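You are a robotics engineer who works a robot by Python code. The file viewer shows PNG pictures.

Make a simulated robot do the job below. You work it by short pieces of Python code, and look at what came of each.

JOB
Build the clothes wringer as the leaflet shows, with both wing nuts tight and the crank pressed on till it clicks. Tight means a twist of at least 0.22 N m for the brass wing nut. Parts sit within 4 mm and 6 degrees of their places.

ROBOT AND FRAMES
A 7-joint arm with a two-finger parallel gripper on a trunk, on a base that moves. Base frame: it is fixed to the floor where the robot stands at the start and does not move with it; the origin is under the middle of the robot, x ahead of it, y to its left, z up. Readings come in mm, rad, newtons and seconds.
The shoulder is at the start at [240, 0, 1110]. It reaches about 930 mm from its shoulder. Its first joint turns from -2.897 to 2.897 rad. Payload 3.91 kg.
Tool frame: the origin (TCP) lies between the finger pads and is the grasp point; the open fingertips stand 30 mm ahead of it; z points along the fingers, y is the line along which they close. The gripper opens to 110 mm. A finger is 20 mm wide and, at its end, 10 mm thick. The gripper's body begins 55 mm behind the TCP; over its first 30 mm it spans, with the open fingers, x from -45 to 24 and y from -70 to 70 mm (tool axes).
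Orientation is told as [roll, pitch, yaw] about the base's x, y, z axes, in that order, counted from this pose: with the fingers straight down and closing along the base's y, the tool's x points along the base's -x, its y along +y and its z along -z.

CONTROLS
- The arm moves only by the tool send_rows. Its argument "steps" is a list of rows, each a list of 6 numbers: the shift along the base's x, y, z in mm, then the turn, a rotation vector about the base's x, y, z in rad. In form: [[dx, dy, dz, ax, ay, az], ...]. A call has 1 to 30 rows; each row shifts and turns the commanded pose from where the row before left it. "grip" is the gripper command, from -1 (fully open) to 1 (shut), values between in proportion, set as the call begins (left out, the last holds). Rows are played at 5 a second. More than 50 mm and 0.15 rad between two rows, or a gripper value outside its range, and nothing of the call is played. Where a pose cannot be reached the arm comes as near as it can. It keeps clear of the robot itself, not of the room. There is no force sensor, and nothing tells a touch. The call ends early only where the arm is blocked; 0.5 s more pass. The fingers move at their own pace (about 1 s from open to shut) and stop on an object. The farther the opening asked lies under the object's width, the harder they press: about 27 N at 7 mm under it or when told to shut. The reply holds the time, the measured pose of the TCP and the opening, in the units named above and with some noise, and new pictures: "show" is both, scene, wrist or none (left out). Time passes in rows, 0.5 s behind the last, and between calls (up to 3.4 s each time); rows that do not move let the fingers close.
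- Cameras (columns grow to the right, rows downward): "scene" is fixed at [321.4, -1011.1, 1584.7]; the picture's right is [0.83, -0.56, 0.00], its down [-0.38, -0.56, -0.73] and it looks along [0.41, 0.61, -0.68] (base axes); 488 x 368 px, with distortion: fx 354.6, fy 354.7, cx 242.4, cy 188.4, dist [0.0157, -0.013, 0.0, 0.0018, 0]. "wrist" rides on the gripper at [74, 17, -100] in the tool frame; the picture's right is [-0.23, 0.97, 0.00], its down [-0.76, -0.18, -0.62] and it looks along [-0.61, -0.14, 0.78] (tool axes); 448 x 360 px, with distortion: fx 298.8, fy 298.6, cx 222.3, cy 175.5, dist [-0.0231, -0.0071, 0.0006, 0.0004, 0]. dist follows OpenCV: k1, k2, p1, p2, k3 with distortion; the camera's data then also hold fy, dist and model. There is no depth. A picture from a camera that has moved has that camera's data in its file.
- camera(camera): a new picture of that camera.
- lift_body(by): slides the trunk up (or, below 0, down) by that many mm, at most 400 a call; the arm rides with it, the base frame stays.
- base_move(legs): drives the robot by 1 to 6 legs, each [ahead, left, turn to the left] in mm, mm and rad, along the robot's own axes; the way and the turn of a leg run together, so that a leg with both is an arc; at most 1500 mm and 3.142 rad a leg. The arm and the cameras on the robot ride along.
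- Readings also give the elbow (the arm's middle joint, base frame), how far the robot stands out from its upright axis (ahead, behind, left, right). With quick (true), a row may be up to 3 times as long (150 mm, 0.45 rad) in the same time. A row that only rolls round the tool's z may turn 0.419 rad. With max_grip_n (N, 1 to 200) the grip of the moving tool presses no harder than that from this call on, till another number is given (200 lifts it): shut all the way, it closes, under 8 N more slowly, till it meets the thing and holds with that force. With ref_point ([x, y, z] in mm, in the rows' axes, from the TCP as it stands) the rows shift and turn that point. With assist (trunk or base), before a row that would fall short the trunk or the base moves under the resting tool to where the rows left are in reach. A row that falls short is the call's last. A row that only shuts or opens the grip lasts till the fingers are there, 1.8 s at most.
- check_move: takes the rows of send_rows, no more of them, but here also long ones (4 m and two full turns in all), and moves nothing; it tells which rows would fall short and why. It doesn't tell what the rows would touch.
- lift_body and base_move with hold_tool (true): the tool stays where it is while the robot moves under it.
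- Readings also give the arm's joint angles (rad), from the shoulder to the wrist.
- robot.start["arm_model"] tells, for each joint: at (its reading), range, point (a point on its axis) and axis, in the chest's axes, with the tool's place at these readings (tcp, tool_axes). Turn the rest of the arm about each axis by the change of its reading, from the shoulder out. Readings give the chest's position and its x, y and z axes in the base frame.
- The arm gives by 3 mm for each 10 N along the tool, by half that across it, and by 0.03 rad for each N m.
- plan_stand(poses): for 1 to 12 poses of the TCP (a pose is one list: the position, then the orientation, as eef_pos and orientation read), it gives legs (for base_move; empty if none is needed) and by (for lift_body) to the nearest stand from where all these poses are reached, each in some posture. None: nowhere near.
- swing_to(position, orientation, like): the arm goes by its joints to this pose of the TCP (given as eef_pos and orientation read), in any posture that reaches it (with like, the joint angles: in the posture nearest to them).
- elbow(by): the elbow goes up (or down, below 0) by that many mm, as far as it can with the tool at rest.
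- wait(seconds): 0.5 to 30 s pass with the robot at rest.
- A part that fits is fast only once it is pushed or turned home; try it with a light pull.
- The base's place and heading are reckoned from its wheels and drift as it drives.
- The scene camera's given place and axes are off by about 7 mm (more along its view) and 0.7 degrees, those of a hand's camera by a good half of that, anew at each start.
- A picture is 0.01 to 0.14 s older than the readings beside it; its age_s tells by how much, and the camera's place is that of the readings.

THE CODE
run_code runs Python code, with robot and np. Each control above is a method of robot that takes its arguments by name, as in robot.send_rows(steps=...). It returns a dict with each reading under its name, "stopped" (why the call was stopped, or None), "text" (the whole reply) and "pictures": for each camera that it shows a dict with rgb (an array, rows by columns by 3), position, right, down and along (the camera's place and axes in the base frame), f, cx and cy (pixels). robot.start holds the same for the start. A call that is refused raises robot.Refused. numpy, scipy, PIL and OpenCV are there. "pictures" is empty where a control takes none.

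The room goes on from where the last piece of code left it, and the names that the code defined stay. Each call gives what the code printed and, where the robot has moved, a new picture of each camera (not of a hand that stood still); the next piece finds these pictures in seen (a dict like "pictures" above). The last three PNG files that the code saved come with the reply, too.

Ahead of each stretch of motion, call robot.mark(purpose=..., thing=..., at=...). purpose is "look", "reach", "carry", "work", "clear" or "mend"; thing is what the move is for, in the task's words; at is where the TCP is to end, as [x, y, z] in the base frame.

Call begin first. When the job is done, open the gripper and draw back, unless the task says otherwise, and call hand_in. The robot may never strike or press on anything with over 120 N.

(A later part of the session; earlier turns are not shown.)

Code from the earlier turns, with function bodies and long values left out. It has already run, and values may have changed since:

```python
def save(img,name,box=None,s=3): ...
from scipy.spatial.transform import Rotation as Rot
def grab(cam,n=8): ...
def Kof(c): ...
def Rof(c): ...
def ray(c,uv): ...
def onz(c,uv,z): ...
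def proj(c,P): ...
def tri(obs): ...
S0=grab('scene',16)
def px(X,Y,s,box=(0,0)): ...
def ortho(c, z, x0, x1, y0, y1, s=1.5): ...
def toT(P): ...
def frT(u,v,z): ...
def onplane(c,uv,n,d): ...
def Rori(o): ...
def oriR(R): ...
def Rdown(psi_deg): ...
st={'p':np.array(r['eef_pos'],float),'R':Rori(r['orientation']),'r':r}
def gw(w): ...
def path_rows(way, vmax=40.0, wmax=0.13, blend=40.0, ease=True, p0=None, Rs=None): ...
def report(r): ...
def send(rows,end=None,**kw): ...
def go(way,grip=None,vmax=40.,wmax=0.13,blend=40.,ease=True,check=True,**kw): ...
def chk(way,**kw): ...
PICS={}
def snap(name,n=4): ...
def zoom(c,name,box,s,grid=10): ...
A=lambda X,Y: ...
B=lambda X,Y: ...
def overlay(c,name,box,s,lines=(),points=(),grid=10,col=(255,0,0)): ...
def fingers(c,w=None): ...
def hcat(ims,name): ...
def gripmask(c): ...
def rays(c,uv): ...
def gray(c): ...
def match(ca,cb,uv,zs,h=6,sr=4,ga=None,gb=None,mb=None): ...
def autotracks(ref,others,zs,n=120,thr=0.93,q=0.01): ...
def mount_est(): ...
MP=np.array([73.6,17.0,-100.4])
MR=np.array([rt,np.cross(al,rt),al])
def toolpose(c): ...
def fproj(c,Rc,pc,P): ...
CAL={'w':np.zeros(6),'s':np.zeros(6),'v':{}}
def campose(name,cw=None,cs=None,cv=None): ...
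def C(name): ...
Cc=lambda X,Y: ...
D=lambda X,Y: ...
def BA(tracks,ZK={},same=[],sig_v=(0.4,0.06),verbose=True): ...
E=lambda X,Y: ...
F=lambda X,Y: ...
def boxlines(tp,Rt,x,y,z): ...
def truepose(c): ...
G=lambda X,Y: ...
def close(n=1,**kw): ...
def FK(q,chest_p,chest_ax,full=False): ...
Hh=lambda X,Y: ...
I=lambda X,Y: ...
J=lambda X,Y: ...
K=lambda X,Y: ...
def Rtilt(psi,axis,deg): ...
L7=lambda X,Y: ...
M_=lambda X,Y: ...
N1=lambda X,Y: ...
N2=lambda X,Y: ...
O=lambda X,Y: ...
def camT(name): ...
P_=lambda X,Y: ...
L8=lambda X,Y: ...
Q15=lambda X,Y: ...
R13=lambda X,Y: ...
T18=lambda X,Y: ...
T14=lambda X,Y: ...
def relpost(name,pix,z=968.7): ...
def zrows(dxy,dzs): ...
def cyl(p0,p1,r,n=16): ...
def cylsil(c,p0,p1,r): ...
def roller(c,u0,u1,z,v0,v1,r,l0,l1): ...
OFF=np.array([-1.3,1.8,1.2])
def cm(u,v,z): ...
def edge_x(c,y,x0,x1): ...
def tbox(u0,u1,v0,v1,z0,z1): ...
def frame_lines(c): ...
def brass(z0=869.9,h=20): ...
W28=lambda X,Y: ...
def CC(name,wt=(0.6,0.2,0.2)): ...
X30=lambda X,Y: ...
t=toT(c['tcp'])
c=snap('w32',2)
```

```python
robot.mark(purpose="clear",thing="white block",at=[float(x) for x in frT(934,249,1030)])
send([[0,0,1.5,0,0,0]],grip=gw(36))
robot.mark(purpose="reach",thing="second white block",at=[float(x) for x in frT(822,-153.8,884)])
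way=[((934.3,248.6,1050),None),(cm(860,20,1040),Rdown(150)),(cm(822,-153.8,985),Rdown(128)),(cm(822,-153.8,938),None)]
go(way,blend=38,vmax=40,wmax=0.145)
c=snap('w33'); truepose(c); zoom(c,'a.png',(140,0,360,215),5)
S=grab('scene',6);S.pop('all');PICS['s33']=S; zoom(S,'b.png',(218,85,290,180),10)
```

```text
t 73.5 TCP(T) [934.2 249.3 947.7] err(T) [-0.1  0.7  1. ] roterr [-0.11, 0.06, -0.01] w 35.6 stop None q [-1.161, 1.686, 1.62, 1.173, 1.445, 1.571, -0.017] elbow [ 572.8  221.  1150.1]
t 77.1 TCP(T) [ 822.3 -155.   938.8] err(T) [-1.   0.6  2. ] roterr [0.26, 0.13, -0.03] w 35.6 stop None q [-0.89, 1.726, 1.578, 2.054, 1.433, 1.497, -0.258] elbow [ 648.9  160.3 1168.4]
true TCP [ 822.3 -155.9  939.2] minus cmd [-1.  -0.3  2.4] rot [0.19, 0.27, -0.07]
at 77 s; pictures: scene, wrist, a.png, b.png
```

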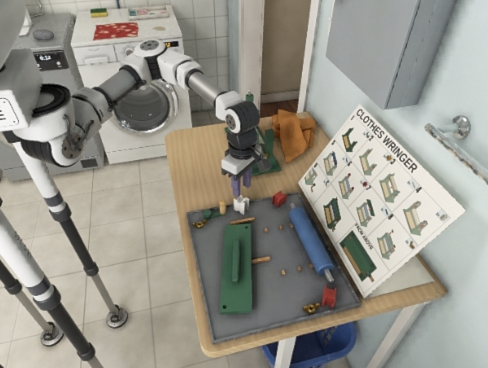

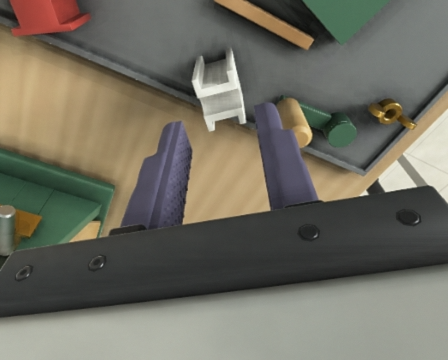

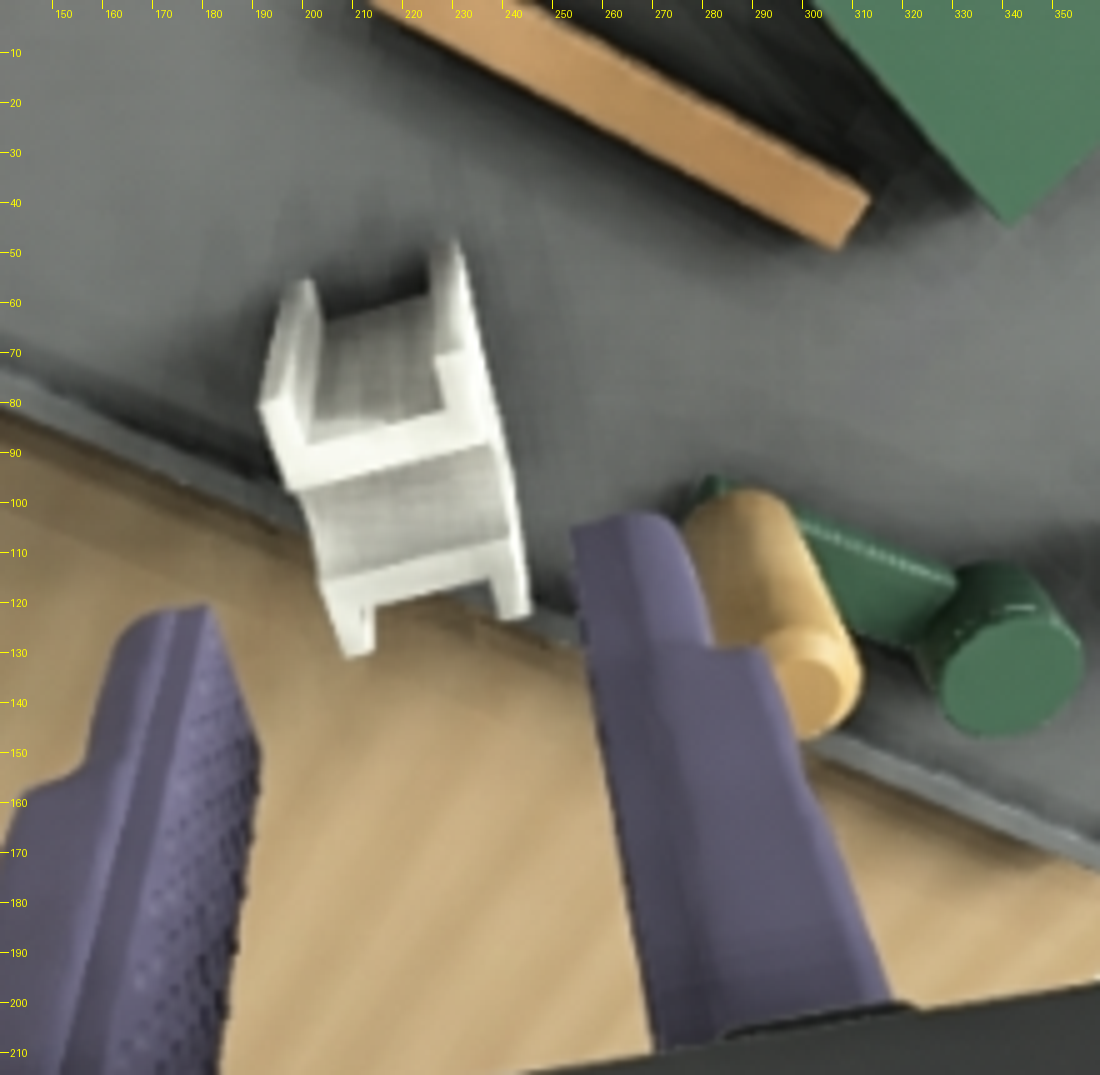

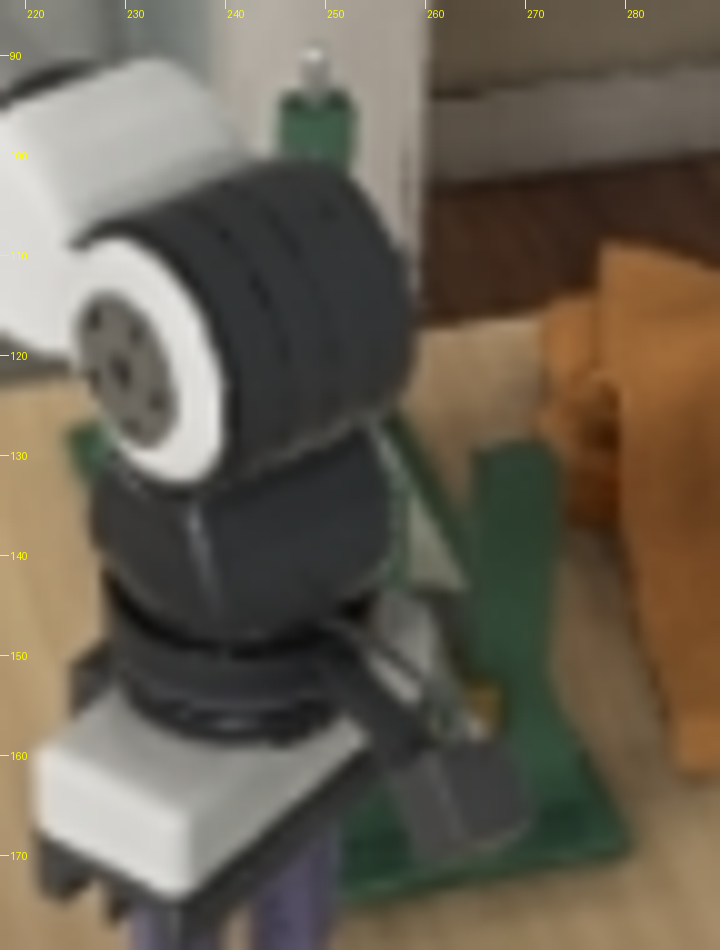

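```python
OFF=np.array([-0.9,0.6,1.6])
def blockpose(c,pix,z):
    Q=np.array([toT(onz(c,q,z))[:2] for q in pix]) # order: near-left, near-right, far-right, far-left (picture)
    ax=(Q[3]-Q[0])+(Q[2]-Q[1]); w=(Q[1]-Q[0])+(Q[2]-Q[3])
    y1=np.degrees(np.arctan2(ax[1],ax[0])); y2=np.degrees(np.arctan2(w[1],w[0]))-90
    y2=y1+((y2-y1+180)%360-180)
    print('centre',Q.mean(0),'len',round(np.linalg.norm(ax)/2,1),'wid',round(np.linalg.norm(w)/2,1),'yaw',round(y1,1),round(y2,1),'rel TCP',Q.mean(0)-toT(c['tcp'])[:2],'tcp',toT(c['tcp']))
    return Q.mean(0)-toT(c['tcp'])[:2],(2*y1+y2)/3
c=CC('w33'); d,yw=blockpose(c,[W28(*q) for q in [(258,407),(468,351),(533,615),(347,661)]],872)
def cmdT(): return toT(st['p'])
t=cmdT(); print(t,yw)
go([((t[0]+d[0],t[1]+d[1],910),Rdown(yw)),((t[0]+d[0],t[1]+d[1],882),None)],vmax=20,blend=8)
close(1)
c=snap('w34',2); truepose(c); a=zoom(c,None,(160,50,290,200),5)
robot.mark(purpose="carry",thing="second white block",at=[float(x) for x in frT(934.3,19.9,948)])
way=[((t[0]+d[0],t[1]+d[1],960),None),(cm(905,-30,1062),Rdown(176)),(cm(934,20.2,1062),Rdown(180)),(cm(934,20.2,1040),None)]
go(way,blend=40,vmax=36,wmax=0.145)
c=snap('w35',3); truepose(c); hcat([a,zoom(c,None,(160,10,290,200),5)],'a.png'); zoom(c,'b.png',(175,20,275,130),9)
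```

```text
centre [ 821.9 -152.8] len 35.9 wid 25.5 yaw 130.3 130.5 rel TCP [-0.5  2.4] tcp [ 822.4 -155.2  938.6]
[ 823.3 -155.6  936.8] 130.33641165540777
t 78.3 TCP(T) [ 822.2 -152.   883.5] err(T) [-0.6  1.2  1.5] roterr [0.31, 0.34, -0.13] w 35.6 stop None q [-0.883, 1.665, 1.689, 2.058, 1.539, 1.428, -0.305] elbow [ 652.5  162.  1140.2]
t 79.3 TCP(T) [ 822.  -152.   883.5] err(T) [-0.8  1.2  1.5] roterr [0.07, -0.17, -0.13] w 24.6 stop None q [-0.887, 1.665, 1.689, 2.065, 1.548, 1.422, -0.309] elbow [ 653.6  162.  1142.5]
true TCP [ 821.9 -152.4  882.7] minus cmd [-1.   0.8  0.7] rot [0.13, -0.22, -0.23]
t 82.0 TCP(T) [ 933.2   23.2 1039.1] err(T) [-1.7  3.6  0.7] roterr [-0.17, 0.11, -0.06] w 24.6 stop None q [-1.012, 1.852, 1.517, 1.538, 1.288, 1.632, -0.55] elbow [ 610.9  180.4 1211.9]
true TCP [ 934.7   20.8 1040.2] minus cmd [-0.2  1.2  1.8] rot [-0.08, 0.04, -0.12]
at 82 s; pictures: scene, wrist, a.png, b.png
```

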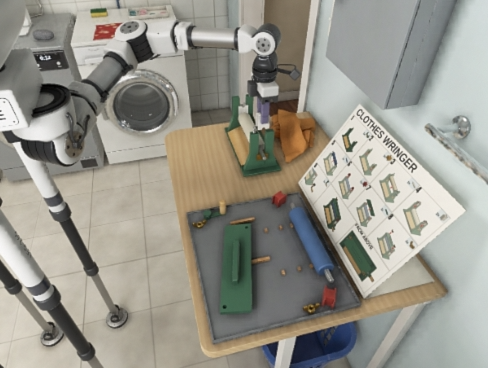

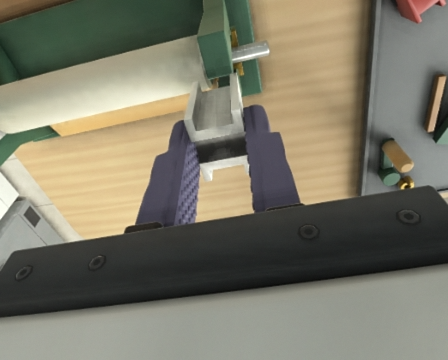

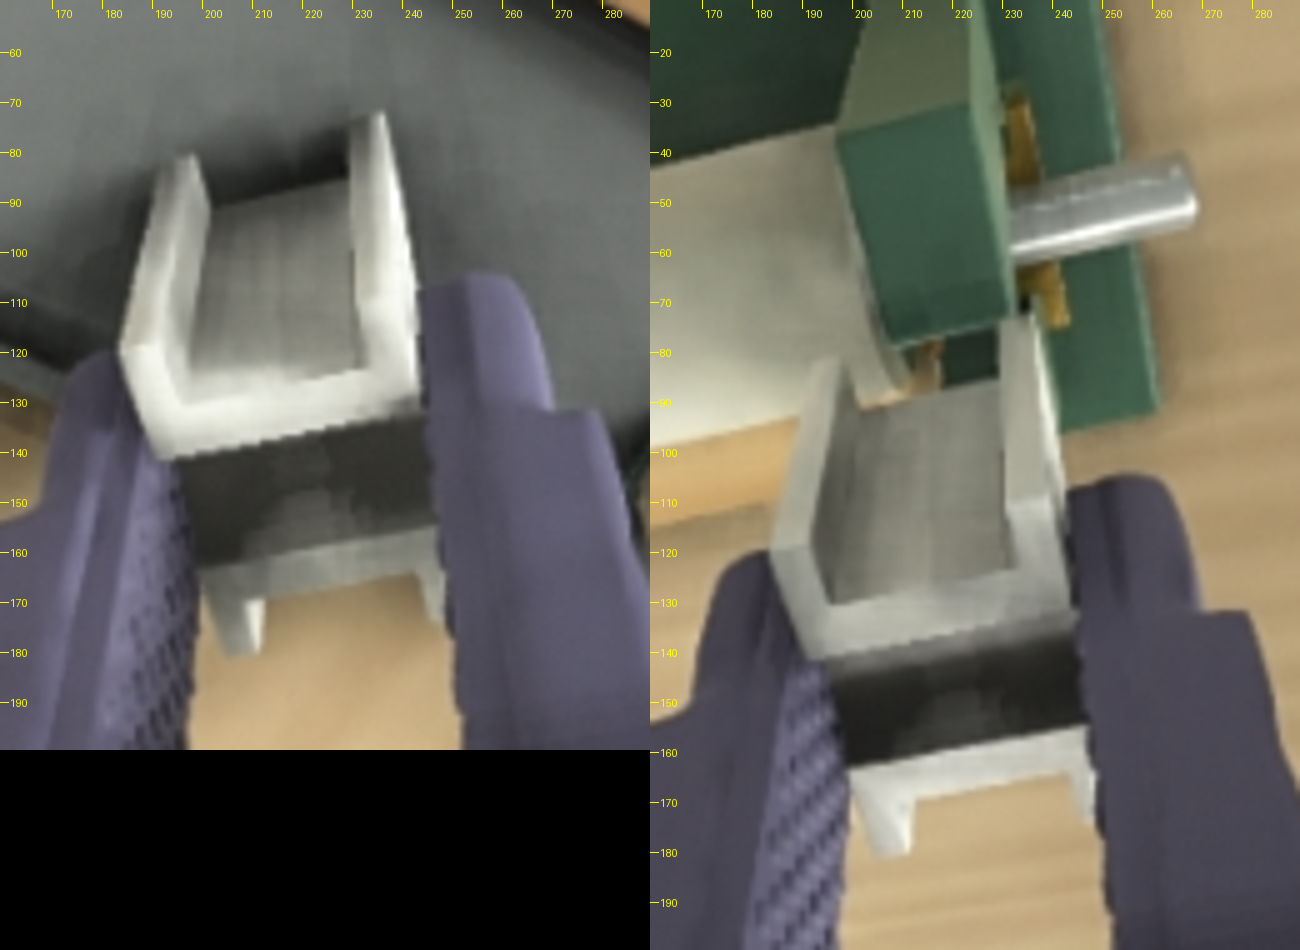

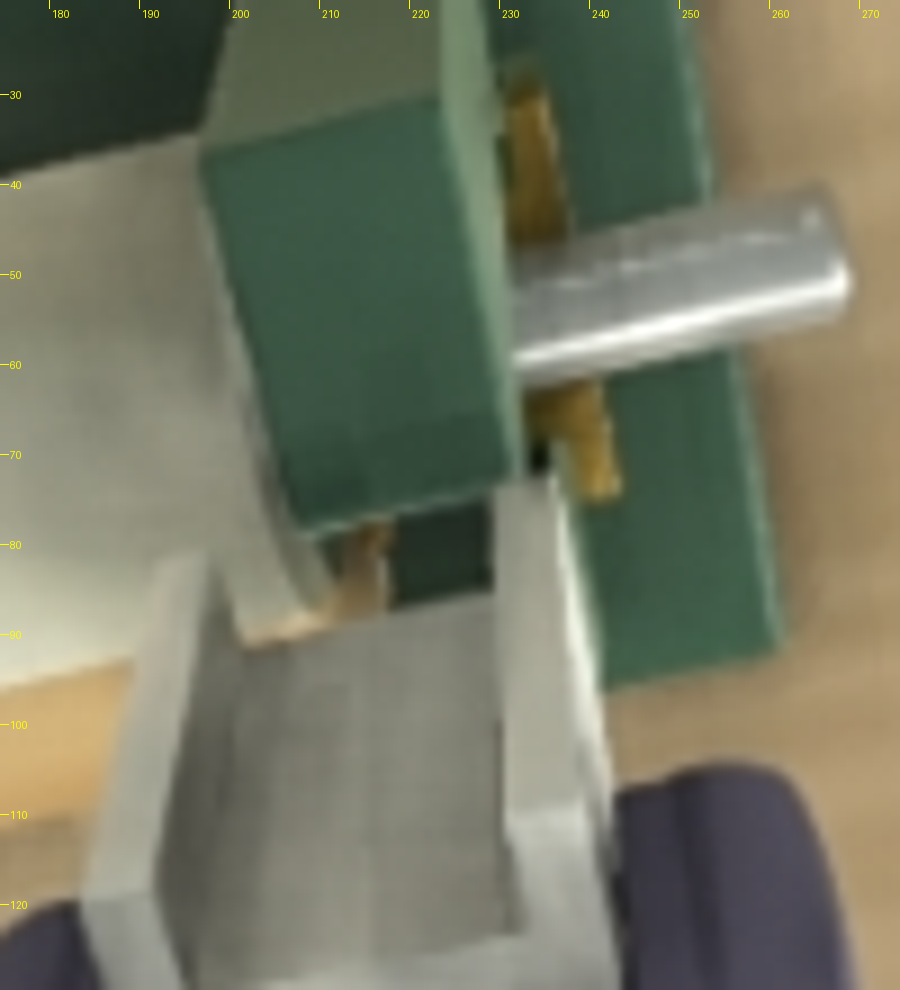

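```python
X35=lambda X,Y:px(X,Y,9,(175,20)); c=CC('w35'); t=toT(c['tcp']); print(t)
Qp=np.array([toT(onz(c,X35(*q),968.7))[:2] for q in [(197,156),(443,96),(520,485),(297,535)]]);print('post',Qp,Qp.mean(0))
print('bottom',[toT(onz(c,X35(*q),t[2]-54.8))[:2] for q in [(243,648),(490,590),(208,548),(495,485),(157,558),(555,476)]])
print('top',[toT(onz(c,X30(*q),t[2]-11.3))[:2] for q in [(771,550),(810,543),(829,605),(1016,567),(912,797),(1069,770),(878,857),(911,853)]])
print('axle end',[toT(onz(c,X35(*q),893.2)) for q in [(822,183),(853,300),(838,240)]], 'roller end',toT(onz(c,X35(330,600),893.2+10)))
```

```text
[ 934.    20.9 1039.9]
post [[971.6  26.2]
 [971.6  10.6]
 [946.9  10.9]
 [946.9  26.3]] [959.2  18.5]
bottom [array([946.5,  29.2]), array([946.7,  13.3]), array([953.2,  29.6]), array([953.1,  11.6]), array([953.3,  32.8]), array([952.8,   7.9])]
top [array([953.1,  33. ]), array([953. ,  29.5]), array([946.6,  29.6]), array([946.6,  12.4]), array([923.8,  27.7]), array([923.5,  11.9]), array([917.,  33.]), array([916.8,  29.5])]
axle end [array([940.3, -17.1, 893.2]), array([929.6, -18.5, 893.2]), array([935.2, -17.9, 893.2])] roller end [916.6  33.7 903.2]
at 82 s; pictures: none, as the robot has not moved
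```

```python
send(zrows((-0.9,-2.1),[-6,-6,-5,-5,-6]))
c=snap('w36',2); truepose(c); zoom(c,'a.png',(160,20,280,190),6)
```

```text
t 83.5 TCP(T) [ 933.    19.8 1011. ] err(T) [-1.   2.3  0.6] roterr [0.06, 0.06, -0.12] w 24.6 stop None q [-1.016, 1.82, 1.55, 1.571, 1.319, 1.592, -0.567] elbow [ 613.2  187.4 1200.4]
true TCP [ 933.7   18.  1012.5] minus cmd [-0.3  0.5  2.1] rot [-0.08, 0.1, -0.09]
at 83 s; pictures: scene, wrist, a.png
```

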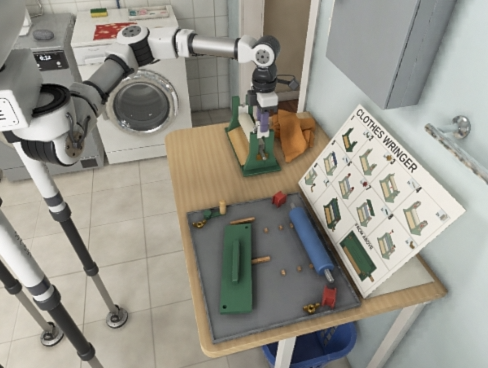

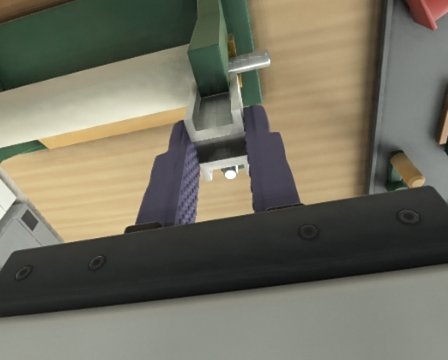

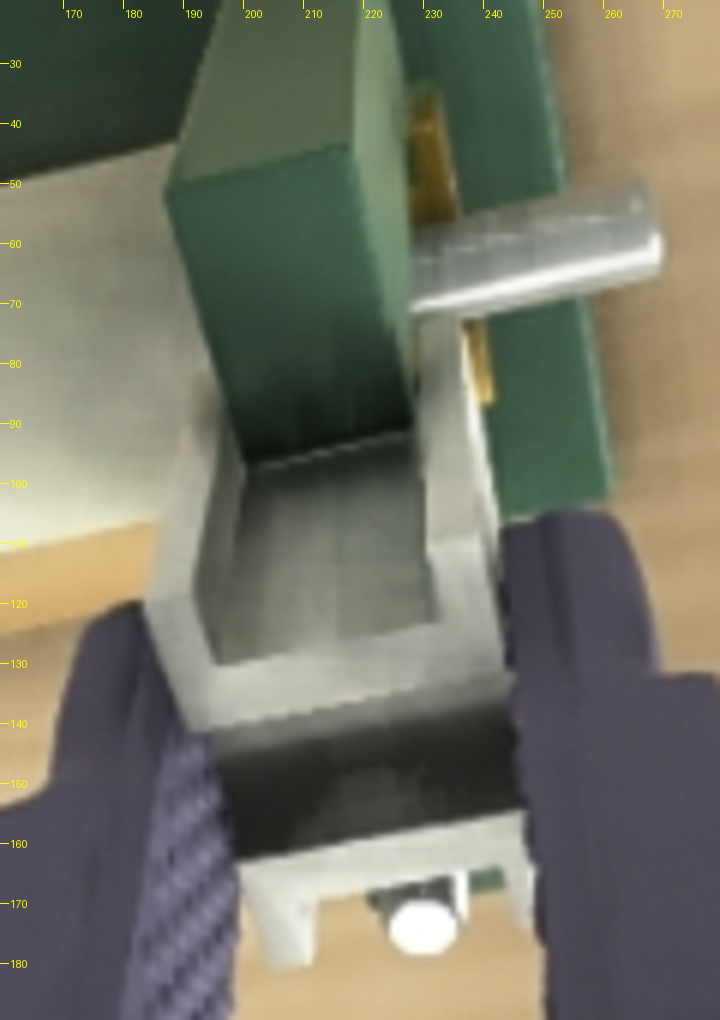

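```python
send(zrows((0,0),[-12,-18,-16,-10,-6,-3.2]))
c=snap('w37',2); truepose(c); zoom(c,'a.png',(140,20,300,230),5)
```

```text
t 84.9 TCP(T) [931.1  18.7 946.9] err(T) [-2.9  1.2  1.7] roterr [0.17, -0.06, -0.12] w 24.6 stop None q [-1.016, 1.744, 1.634, 1.611, 1.401, 1.504, -0.59] elbow [ 614.7  189.9 1169.2]
true TCP [933.6  18.5 947.1] minus cmd [-0.4  1.   1.9] rot [0.2, -0.03, -0.15]
at 85 s; pictures: scene, wrist, a.png
```

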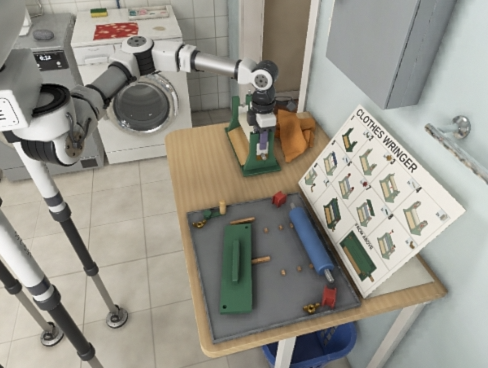

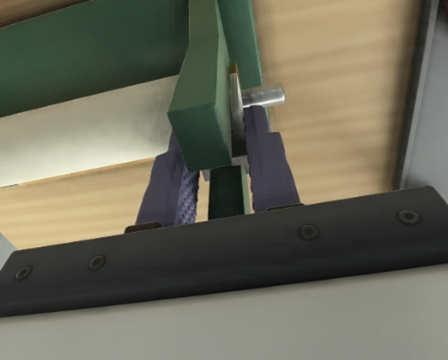

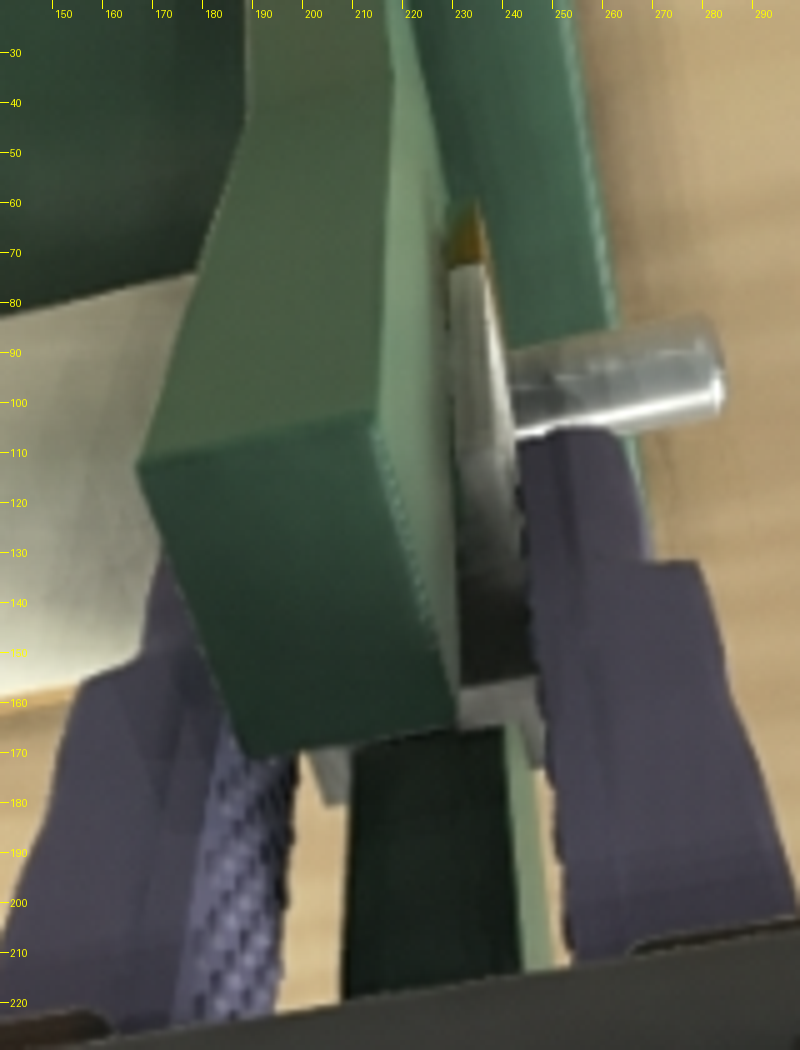

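```python
robot.mark(purpose="clear",thing="second white block",at=[float(x) for x in frT(934,18,1030)])
send([[0,0,1.,0,0,0]],grip=gw(36))
robot.mark(purpose="reach",thing="blue roller",at=[float(x) for x in frT(964.3,-321,864)])
t=cmdT()
rows,end=path_rows([(frT(t[0],t[1],1055),None),(frT(*cm(955,-260,1000)),Rdown(102)),(frT(*cm(964.3,-321,955)),Rdown(90)),(frT(*cm(964.3,-321,912)),None)],vmax=40,wmax=0.145,blend=38)
print(len(rows)); k=3
send(rows,grip=gw(56))
c=snap('w38'); truepose(c); c=CC('w38'); pb=(964.3,964.3,851,-421,-221,21.8,30,30); overlay(c,'a.png',(100,0,400,220),4,roller(c,*pb))
S=grab('scene',6);S.pop('all');PICS['s38']=S; zoom(S,'b.png',(218,85,290,180),10)
```

```text
t 85.9 TCP(T) [932.7  18.4 948. ] err(T) [-1.3  0.9  1.8] roterr [0.17, -0.06, -0.12] w 35.7 stop None q [-1.016, 1.745, 1.632, 1.611, 1.401, 1.504, -0.59] elbow [ 615.2  190.5 1172.6]
17
t 89.8 TCP(T) [ 963.4 -320.5  911.9] err(T) [-1.8  1.1  1.5] roterr [-0.06, 0.11, 0.15] w 55.7 stop None q [-0.281, 1.641, 1.646, 1.318, 1.484, 1.517, 0.529] elbow [ 755.   -29.1 1131.8]
true TCP [ 964.  -320.6  912.6] minus cmd [-1.2  1.   2.2] rot [-0.06, 0.06, 0.14]
at 90 s; pictures: scene, wrist, a.png, b.png
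```

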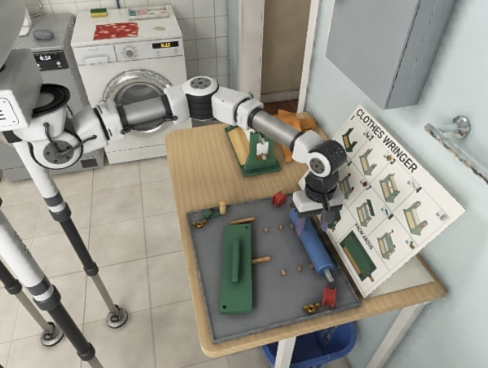

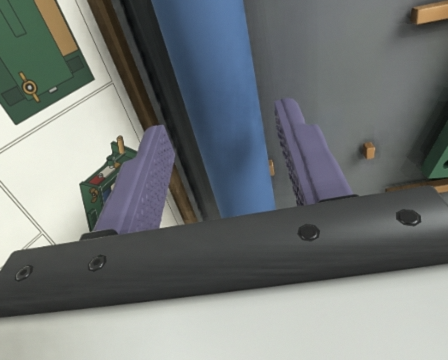

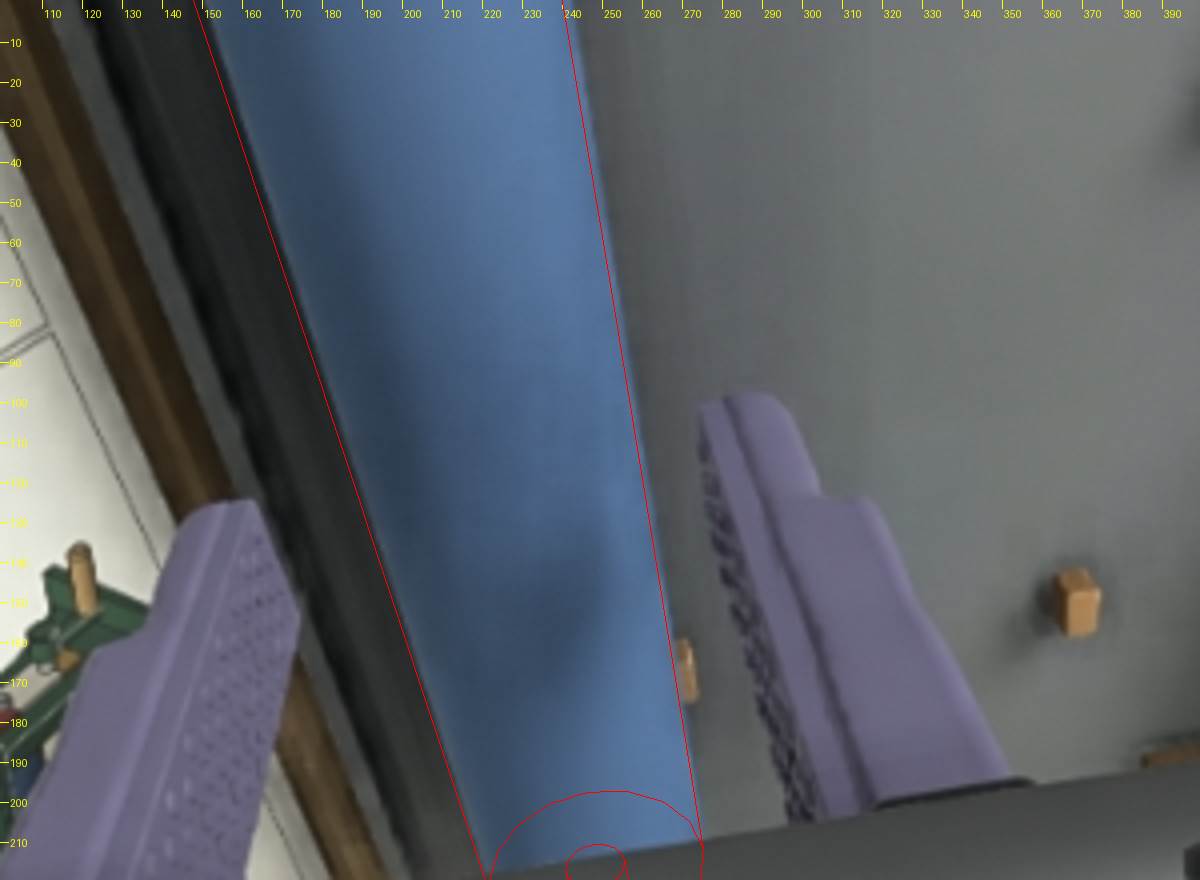

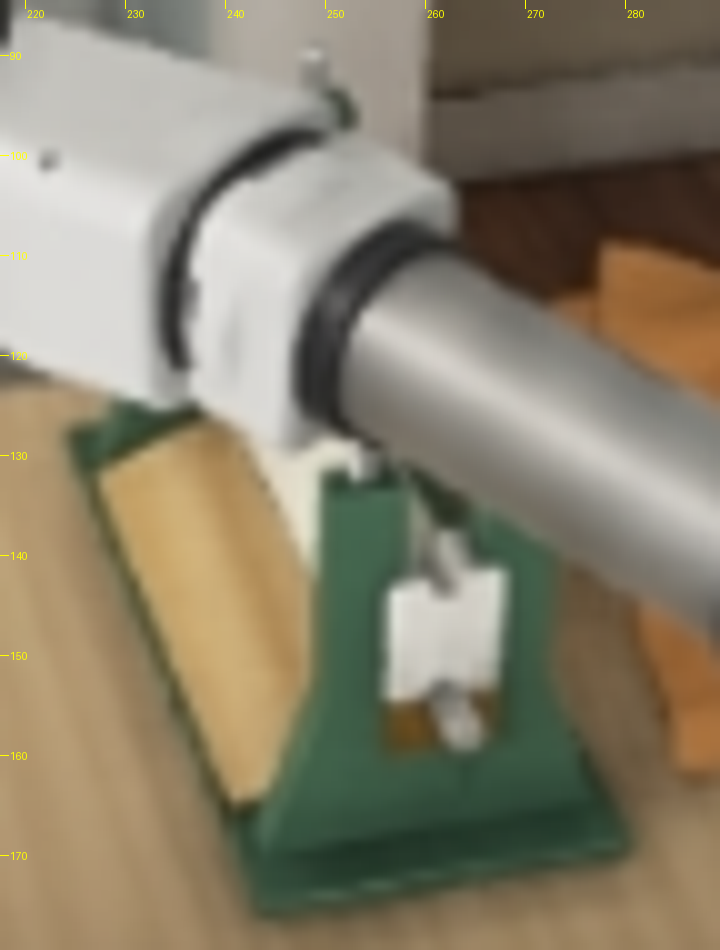

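```python
go([(cm(963.6,-321.3,864.3),None)],vmax=20)
close(1)
c=snap('w39',2); truepose(c)
robot.mark(purpose="carry",thing="blue roller",at=[float(x) for x in frT(934.3,134.5,950)])
way=[(cm(963.6,-321.3,900),None),(cm(960,-305,985),None),(cm(940,-170,1052),None),(cm(934.3,134.4,1052),None),(cm(934.3,134.4,1003),None)]
go(way,blend=45,vmax=34)
c=snap('w40',2); truepose(c)
for n in ['w39','w40']:
    cc=PICS[n]; print([ (round(edge_x(cc,y,int(116+y*0.385)-5,int(116+y*0.385)+6),1),round(edge_x(cc,y,int(246+y*0.15)-5,int(246+y*0.15)+6),1)) for y in (4,30,60,90)])
S=grab('scene',4);S.pop('all');PICS['s40']=S; c=C('s40'); p=(934.3,934.3,1003-13.3,34.7,234.7,22,30,30); hcat([zoom(c,None,(230,85,290,170),10),overlay(c,None,(230,85,290,170),10,roller(c,*p))],'a.png')
```

```text
t 91.0 TCP(T) [ 961.3 -321.3  864. ] err(T) [-3.2  0.6  1.3] roterr [-0.06, 0.11, 0.15] w 55.7 stop None q [-0.278, 1.58, 1.695, 1.316, 1.529, 1.454, 0.524] elbow [ 753.3  -30.1 1109.5]
t 92.2 TCP(T) [ 961.8 -321.4  864.5] err(T) [-2.7  0.5  1.8] roterr [-0.06, -0.06, 0.15] w 43.4 stop None q [-0.279, 1.581, 1.684, 1.319, 1.532, 1.459, 0.522] elbow [ 755.   -29.  1103.6]
true TCP [ 961.9 -320.9  863.9] minus cmd [-2.6  1.   1.2] rot [-0.2, -0.14, 0.13]
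t 96.7 TCP(T) [ 934.4  135.  1003.5] err(T) [-0.8  1.2  2.1] roterr [-0.06, -0.06, 0.15] w 43.4 stop None q [-1.124, 1.695, 1.457, 1.421, 1.463, 1.698, 1.248] elbow [ 585.7  213.9 1160.4]
true TCP [ 934.3  134.6 1003.5] minus cmd [-0.9  0.8  2.1] rot [-0.04, -0.12, 0.25]
[(np.float64(117.8), np.float64(246.1)), (np.float64(127.7), np.float64(250.2)), (np.float64(139.2), np.float64(254.9)), (np.float64(150.6), np.float64(259.4))]
[(np.float64(118.2), np.float64(246.1)), (np.float64(128.2), np.float64(250.1)), (np.float64(139.6), np.float64(254.8)), (np.float64(151.0), np.float64(259.2))]
at 97 s; pictures: scene, wrist, a.png
```

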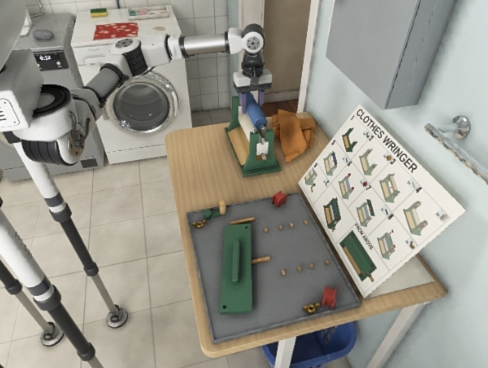

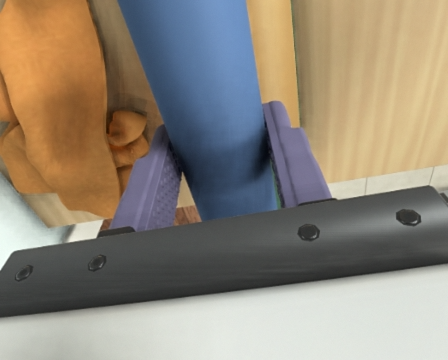

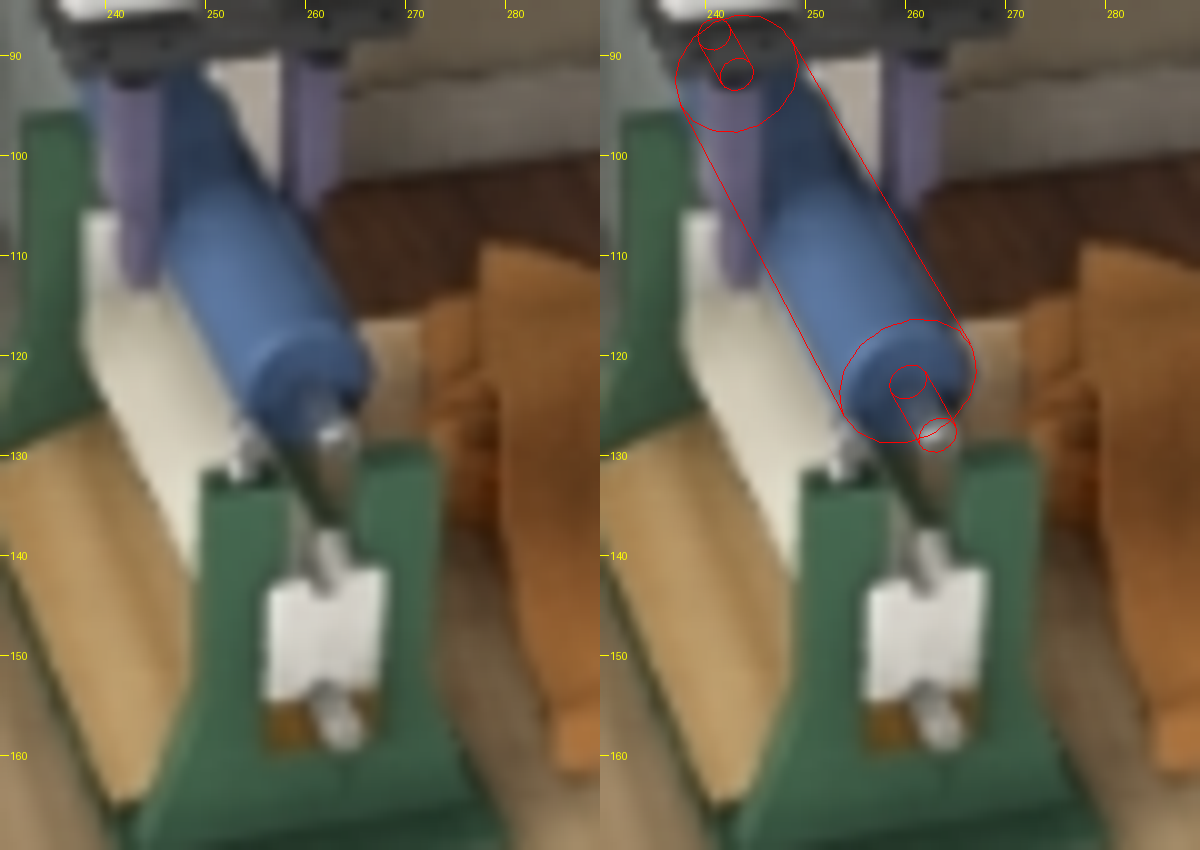

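```python
send(zrows((0,0),[-10,-13,-10,-10,-6,-4.5]))
c=snap('w41',2); truepose(c)
cc=PICS['w41']; print([ (round(edge_x(cc,y,int(116+y*0.385)-5,int(116+y*0.385)+6),1),round(edge_x(cc,y,int(246+y*0.15)-5,int(246+y*0.15)+6),1)) for y in (4,30,60,90)])
S=grab('scene',4);S.pop('all');PICS['s41']=S; c=C('s41'); p=(934.3,934.3,936.5,34.7,234.7,22,30,30); hcat([zoom(c,None,(230,85,290,170),10),overlay(c,None,(230,85,290,170),10,roller(c,*p))],'a.png')
```

```text
t 98.2 TCP(T) [933.4 135.  951.2] err(T) [-1.8  1.2  3.3] roterr [-0.17, -0.17, 0.33] w 43.4 stop None q [-1.136, 1.63, 1.517, 1.452, 1.517, 1.628, 1.237] elbow [ 579.9  217.1 1131.1]
true TCP [933.6 135.5 951.6] minus cmd [-1.6  1.7  3.7] rot [-0.02, 0.0, 0.23]
[(np.float64(117.9), np.float64(246.0)), (np.float64(127.8), np.float64(250.1)), (np.float64(139.1), np.float64(254.7)), (np.float64(150.6), np.float64(259.2))]
at 98 s; pictures: scene, wrist, a.png
```

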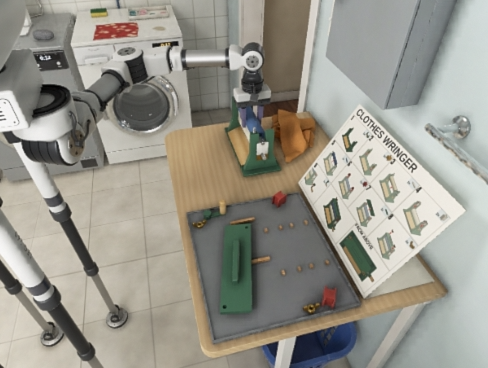

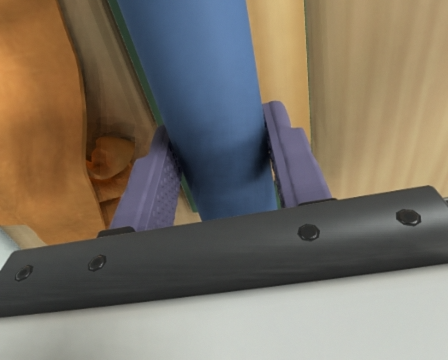

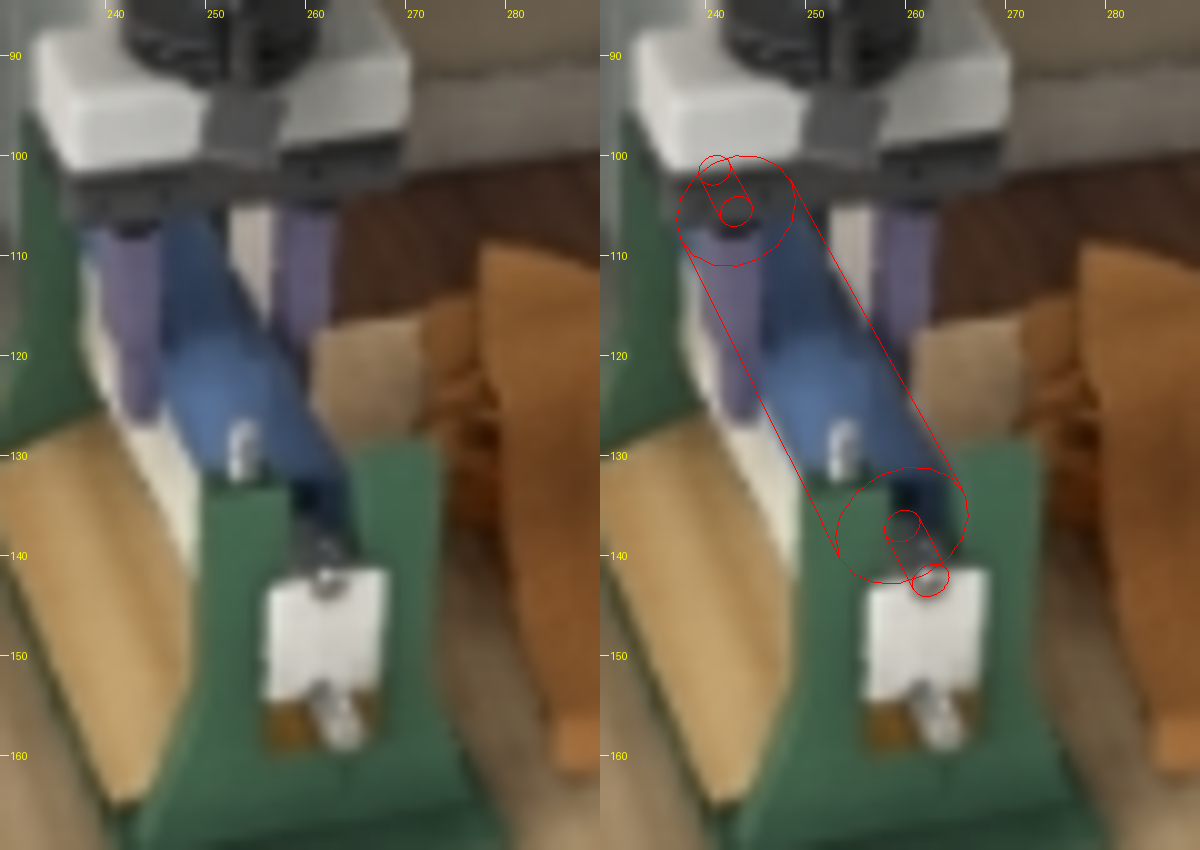

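```python
c=CC('w10'); print([toT(onz(c,N1(*q),861))[:2] for q in [(203,519),(268,436),(455,588),(385,662)]])
c=CC('w28'); print([toT(onz(c,W28(*q),861))[:2] for q in [(413,83),(303,238),(40,35)]])
zoom(S0,'b.png',(295,275,345,325),16)
robot.mark(purpose="clear",thing="blue roller",at=[float(x) for x in frT(934,134,1035)])
send([[0,0,1.8,0,0,0]],grip=gw(56))
robot.mark(purpose="reach",thing="red block",at=[float(x) for x in frT(938.5,-157.5,876)])
t=cmdT()
way=[((t[0],t[1],1050),None),(cm(930,-40,1045),Rdown(155)),(cm(938.5,-157.5,985),Rdown(198)),(cm(938.5,-157.5,930),Rdown(208))]
go(way,blend=38,vmax=40,wmax=0.148,grip=gw(50))
c=snap('w42'); truepose(c); zoom(c,'a.png',(140,0,360,215),5)
```

```text
[array([ 928.4, -175.5]), array([ 918.2, -156.6]), array([ 949.5, -138.7]), array([ 959.4, -157.9])]
[array([ 926.9, -172.6]), array([ 916.7, -154. ]), array([ 947.8, -136.8])]
t 99.1 TCP(T) [934.6 135.6 951.5] err(T) [-0.6  1.8  1.8] roterr [-0.11, -0.11, 0.21] w 55.7 stop None q [-1.133, 1.63, 1.518, 1.45, 1.517, 1.628, 1.239] elbow [ 586.1  215.1 1134.4]
t 103.2 TCP(T) [ 939.5 -157.1  930.3] err(T) [0.1 1.  1.9] roterr [-0.36, 0.07, -0.09] w 49.6 stop None q [-0.693, 1.759, 1.696, 1.621, 1.382, 1.435, -1.398] elbow [ 692.6  104.8 1177.7]
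true TCP [ 938.7 -157.2  929.6] minus cmd [-0.7  0.9  1.2] rot [-0.35, 0.1, -0.24]
at 103 s; pictures: scene, wrist, b.png, a.png
```

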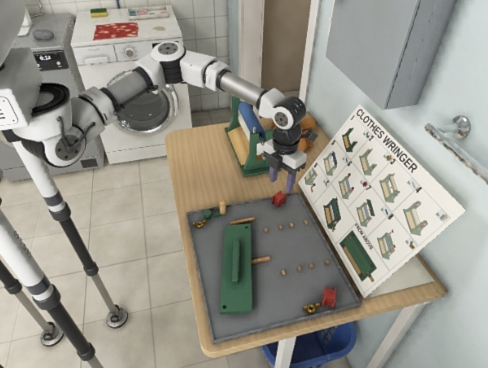

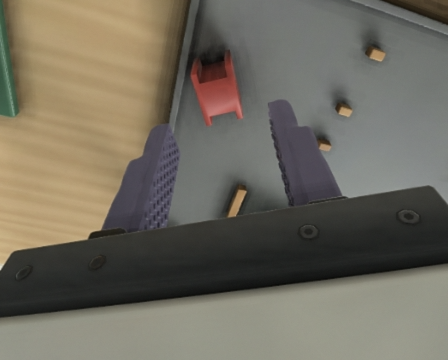

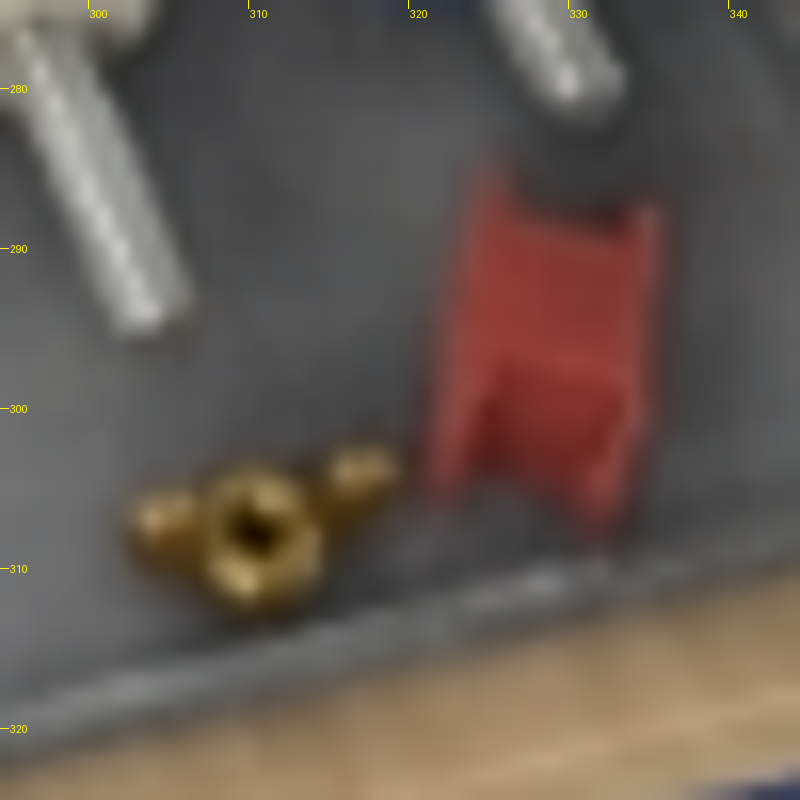

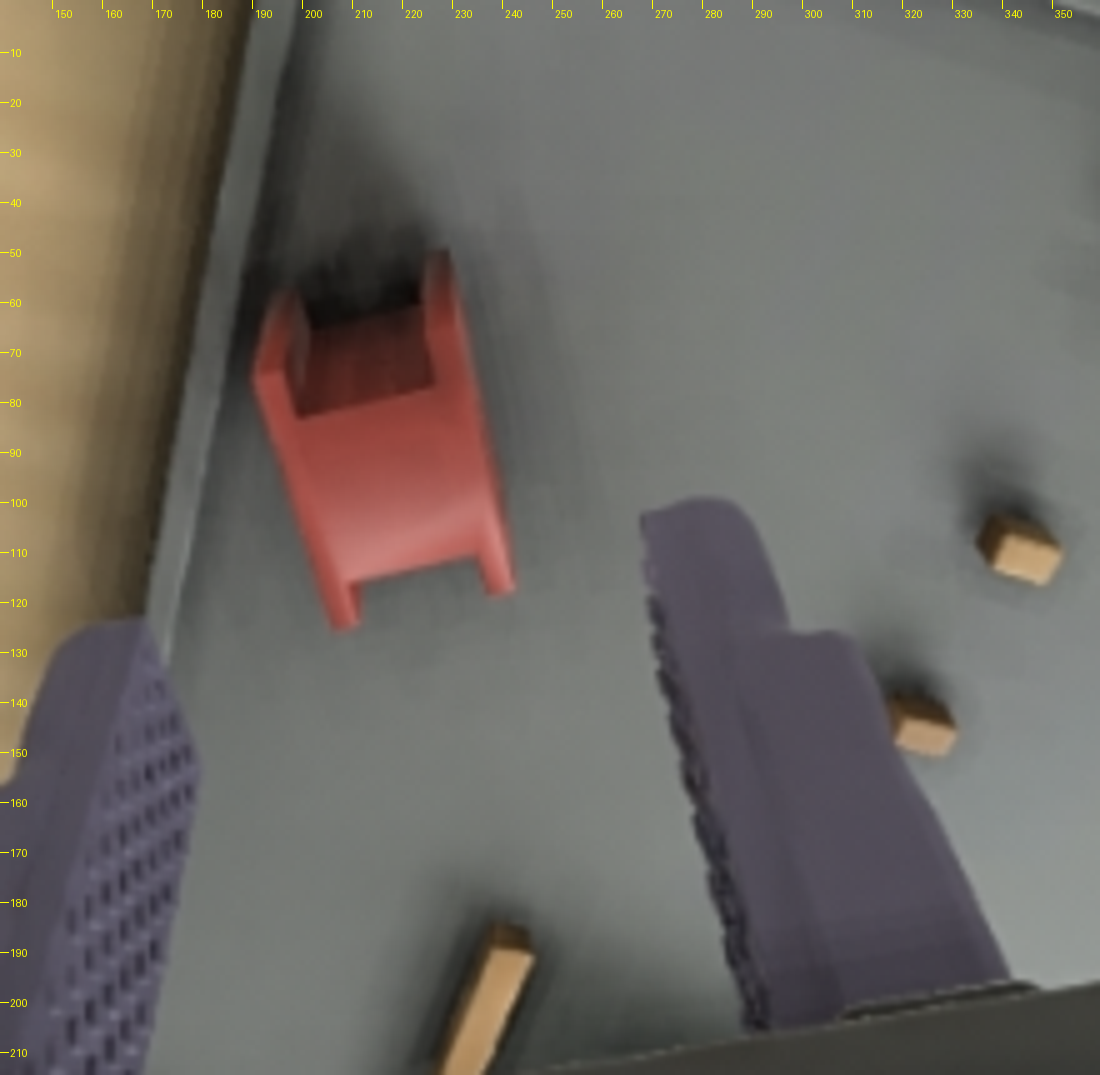

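```python
c=CC('w42')
pix=[W28(*q) for q in [(252,377),(464,328),(516,592),(333,632)]]
for z in (857,860,863): d,yw=blockpose(c,pix,z)
print(toT(tri([(c,pix[2]),(CC('w10'),N1(203,519)),(CC('w28'),W28(428,60))])[0]), toT(tri([(c,pix[3]),(CC('w10'),N1(268,433)),(CC('w28'),W28(303,238))])[0]),toT(tri([(c,pix[0]),(CC('w10'),N1(457,585)),(CC('w28'),W28(38,35))])[0]),toT(tri([(c,pix[1]),(CC('w10'),N1(385,663))])[0]))
s0=C('S0'); Y0=lambda X,Y:px(X,Y,16,(295,275))
print([toT(onz(s0,Y0(*q),860))[:2] for q in [(480,160),(668,208),(650,420),(445,370)]])
print([toT(onz(s0,Y0(*q),829))[:2] for q in [(425,505),(612,548)]])
print('nut1',[toT(onz(s0,Y0(*q),z))[:2] for q,z in [((255,530),839),((150,517),848),((372,467),848)]])
```

```text
centre [ 936.8 -156.2] len 36.1 wid 25.8 yaw -152.0 -151.7 rel TCP [-1.9  1.2] tcp [ 938.7 -157.4  930. ]
centre [ 938.1 -155.8] len 35.5 wid 25.4 yaw -152.0 -151.7 rel TCP [-0.6  1.5] tcp [ 938.7 -157.4  930. ]
centre [ 939.4 -155.5] len 34.9 wid 25.0 yaw -152.0 -151.7 rel TCP [0.7 1.8] tcp [ 938.7 -157.4  930. ]
[ 928.5 -175.1  861. ] [ 917.5 -154.   863.2] [ 948.4 -136.7  862.7] [ 959.8 -158.9  859.8]
[array([ 939.6, -464.4]), array([ 962.4, -478.5]), array([ 945. , -508.3]), array([ 920.7, -493.9])]
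[array([ 921. , -497.7]), array([ 943.9, -510.7])]
nut1 [array([ 892.5, -499.7]), array([ 876. , -498.2]), array([ 909.1, -499.2])]
at 103 s; pictures: none, as the robot has not moved
```

```python
t=cmdT(); d=(-0.4,1.5)
go([((t[0]+d[0],t[1]+d[1],900),Rdown(208.1)),((t[0]+d[0],t[1]+d[1],873.9),None)],vmax=20,blend=8,grip=gw(36))
close(1)
c=snap('w43',2); truepose(c); a=zoom(c,None,(160,50,290,200),5)
robot.mark(purpose="carry",thing="red block",at=[float(x) for x in frT(934.3,249.5,992)])
way=[((t[0]+d[0],t[1]+d[1],975),None),((932,-50,1068),Rdown(190)),((935,225,1068),Rdown(180)),(cm(934.3,249.7,1036),None)]
go(way,blend=45,vmax=40)
c=snap('w44',3); truepose(c); hcat([a,zoom(c,None,(160,10,290,200),5)],'a.png'); zoom(c,'b.png',(175,20,275,130),9)
```

```text
t 104.4 TCP(T) [ 938.5 -155.8  875.4] err(T) [-0.5  0.8  1.5] roterr [-0.26, 0.12, -0.25] w 35.7 stop None q [-0.686, 1.693, 1.77, 1.623, 1.452, 1.363, -1.407] elbow [ 697.7  105.4 1148.5]
t 105.4 TCP(T) [ 938.5 -155.8  875.4] err(T) [-0.5  0.8  1.5] roterr [-0.26, 0.12, -0.25] w 24.4 stop None q [-0.686, 1.693, 1.77, 1.623, 1.452, 1.363, -1.407] elbow [ 697.7  105.4 1148.5]
true TCP [ 938.3 -154.4  876.2] minus cmd [-0.7  2.2  2.3] rot [-0.27, 0.17, -0.28]
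t 108.8 TCP(T) [ 934.   250.2 1036.4] err(T) [-1.2  1.1  2. ] roterr [-0.11, 0.17, -0.01] w 24.4 stop None q [-1.134, 1.792, 1.555, 1.098, 1.381, 1.688, 0.016] elbow [ 579.1  214.5 1193.6]
true TCP [ 934.   249.5 1035.6] minus cmd [-1.2  0.4  1.2] rot [0.15, 0.15, -0.02]
at 109 s; pictures: scene, wrist, a.png, b.png
```

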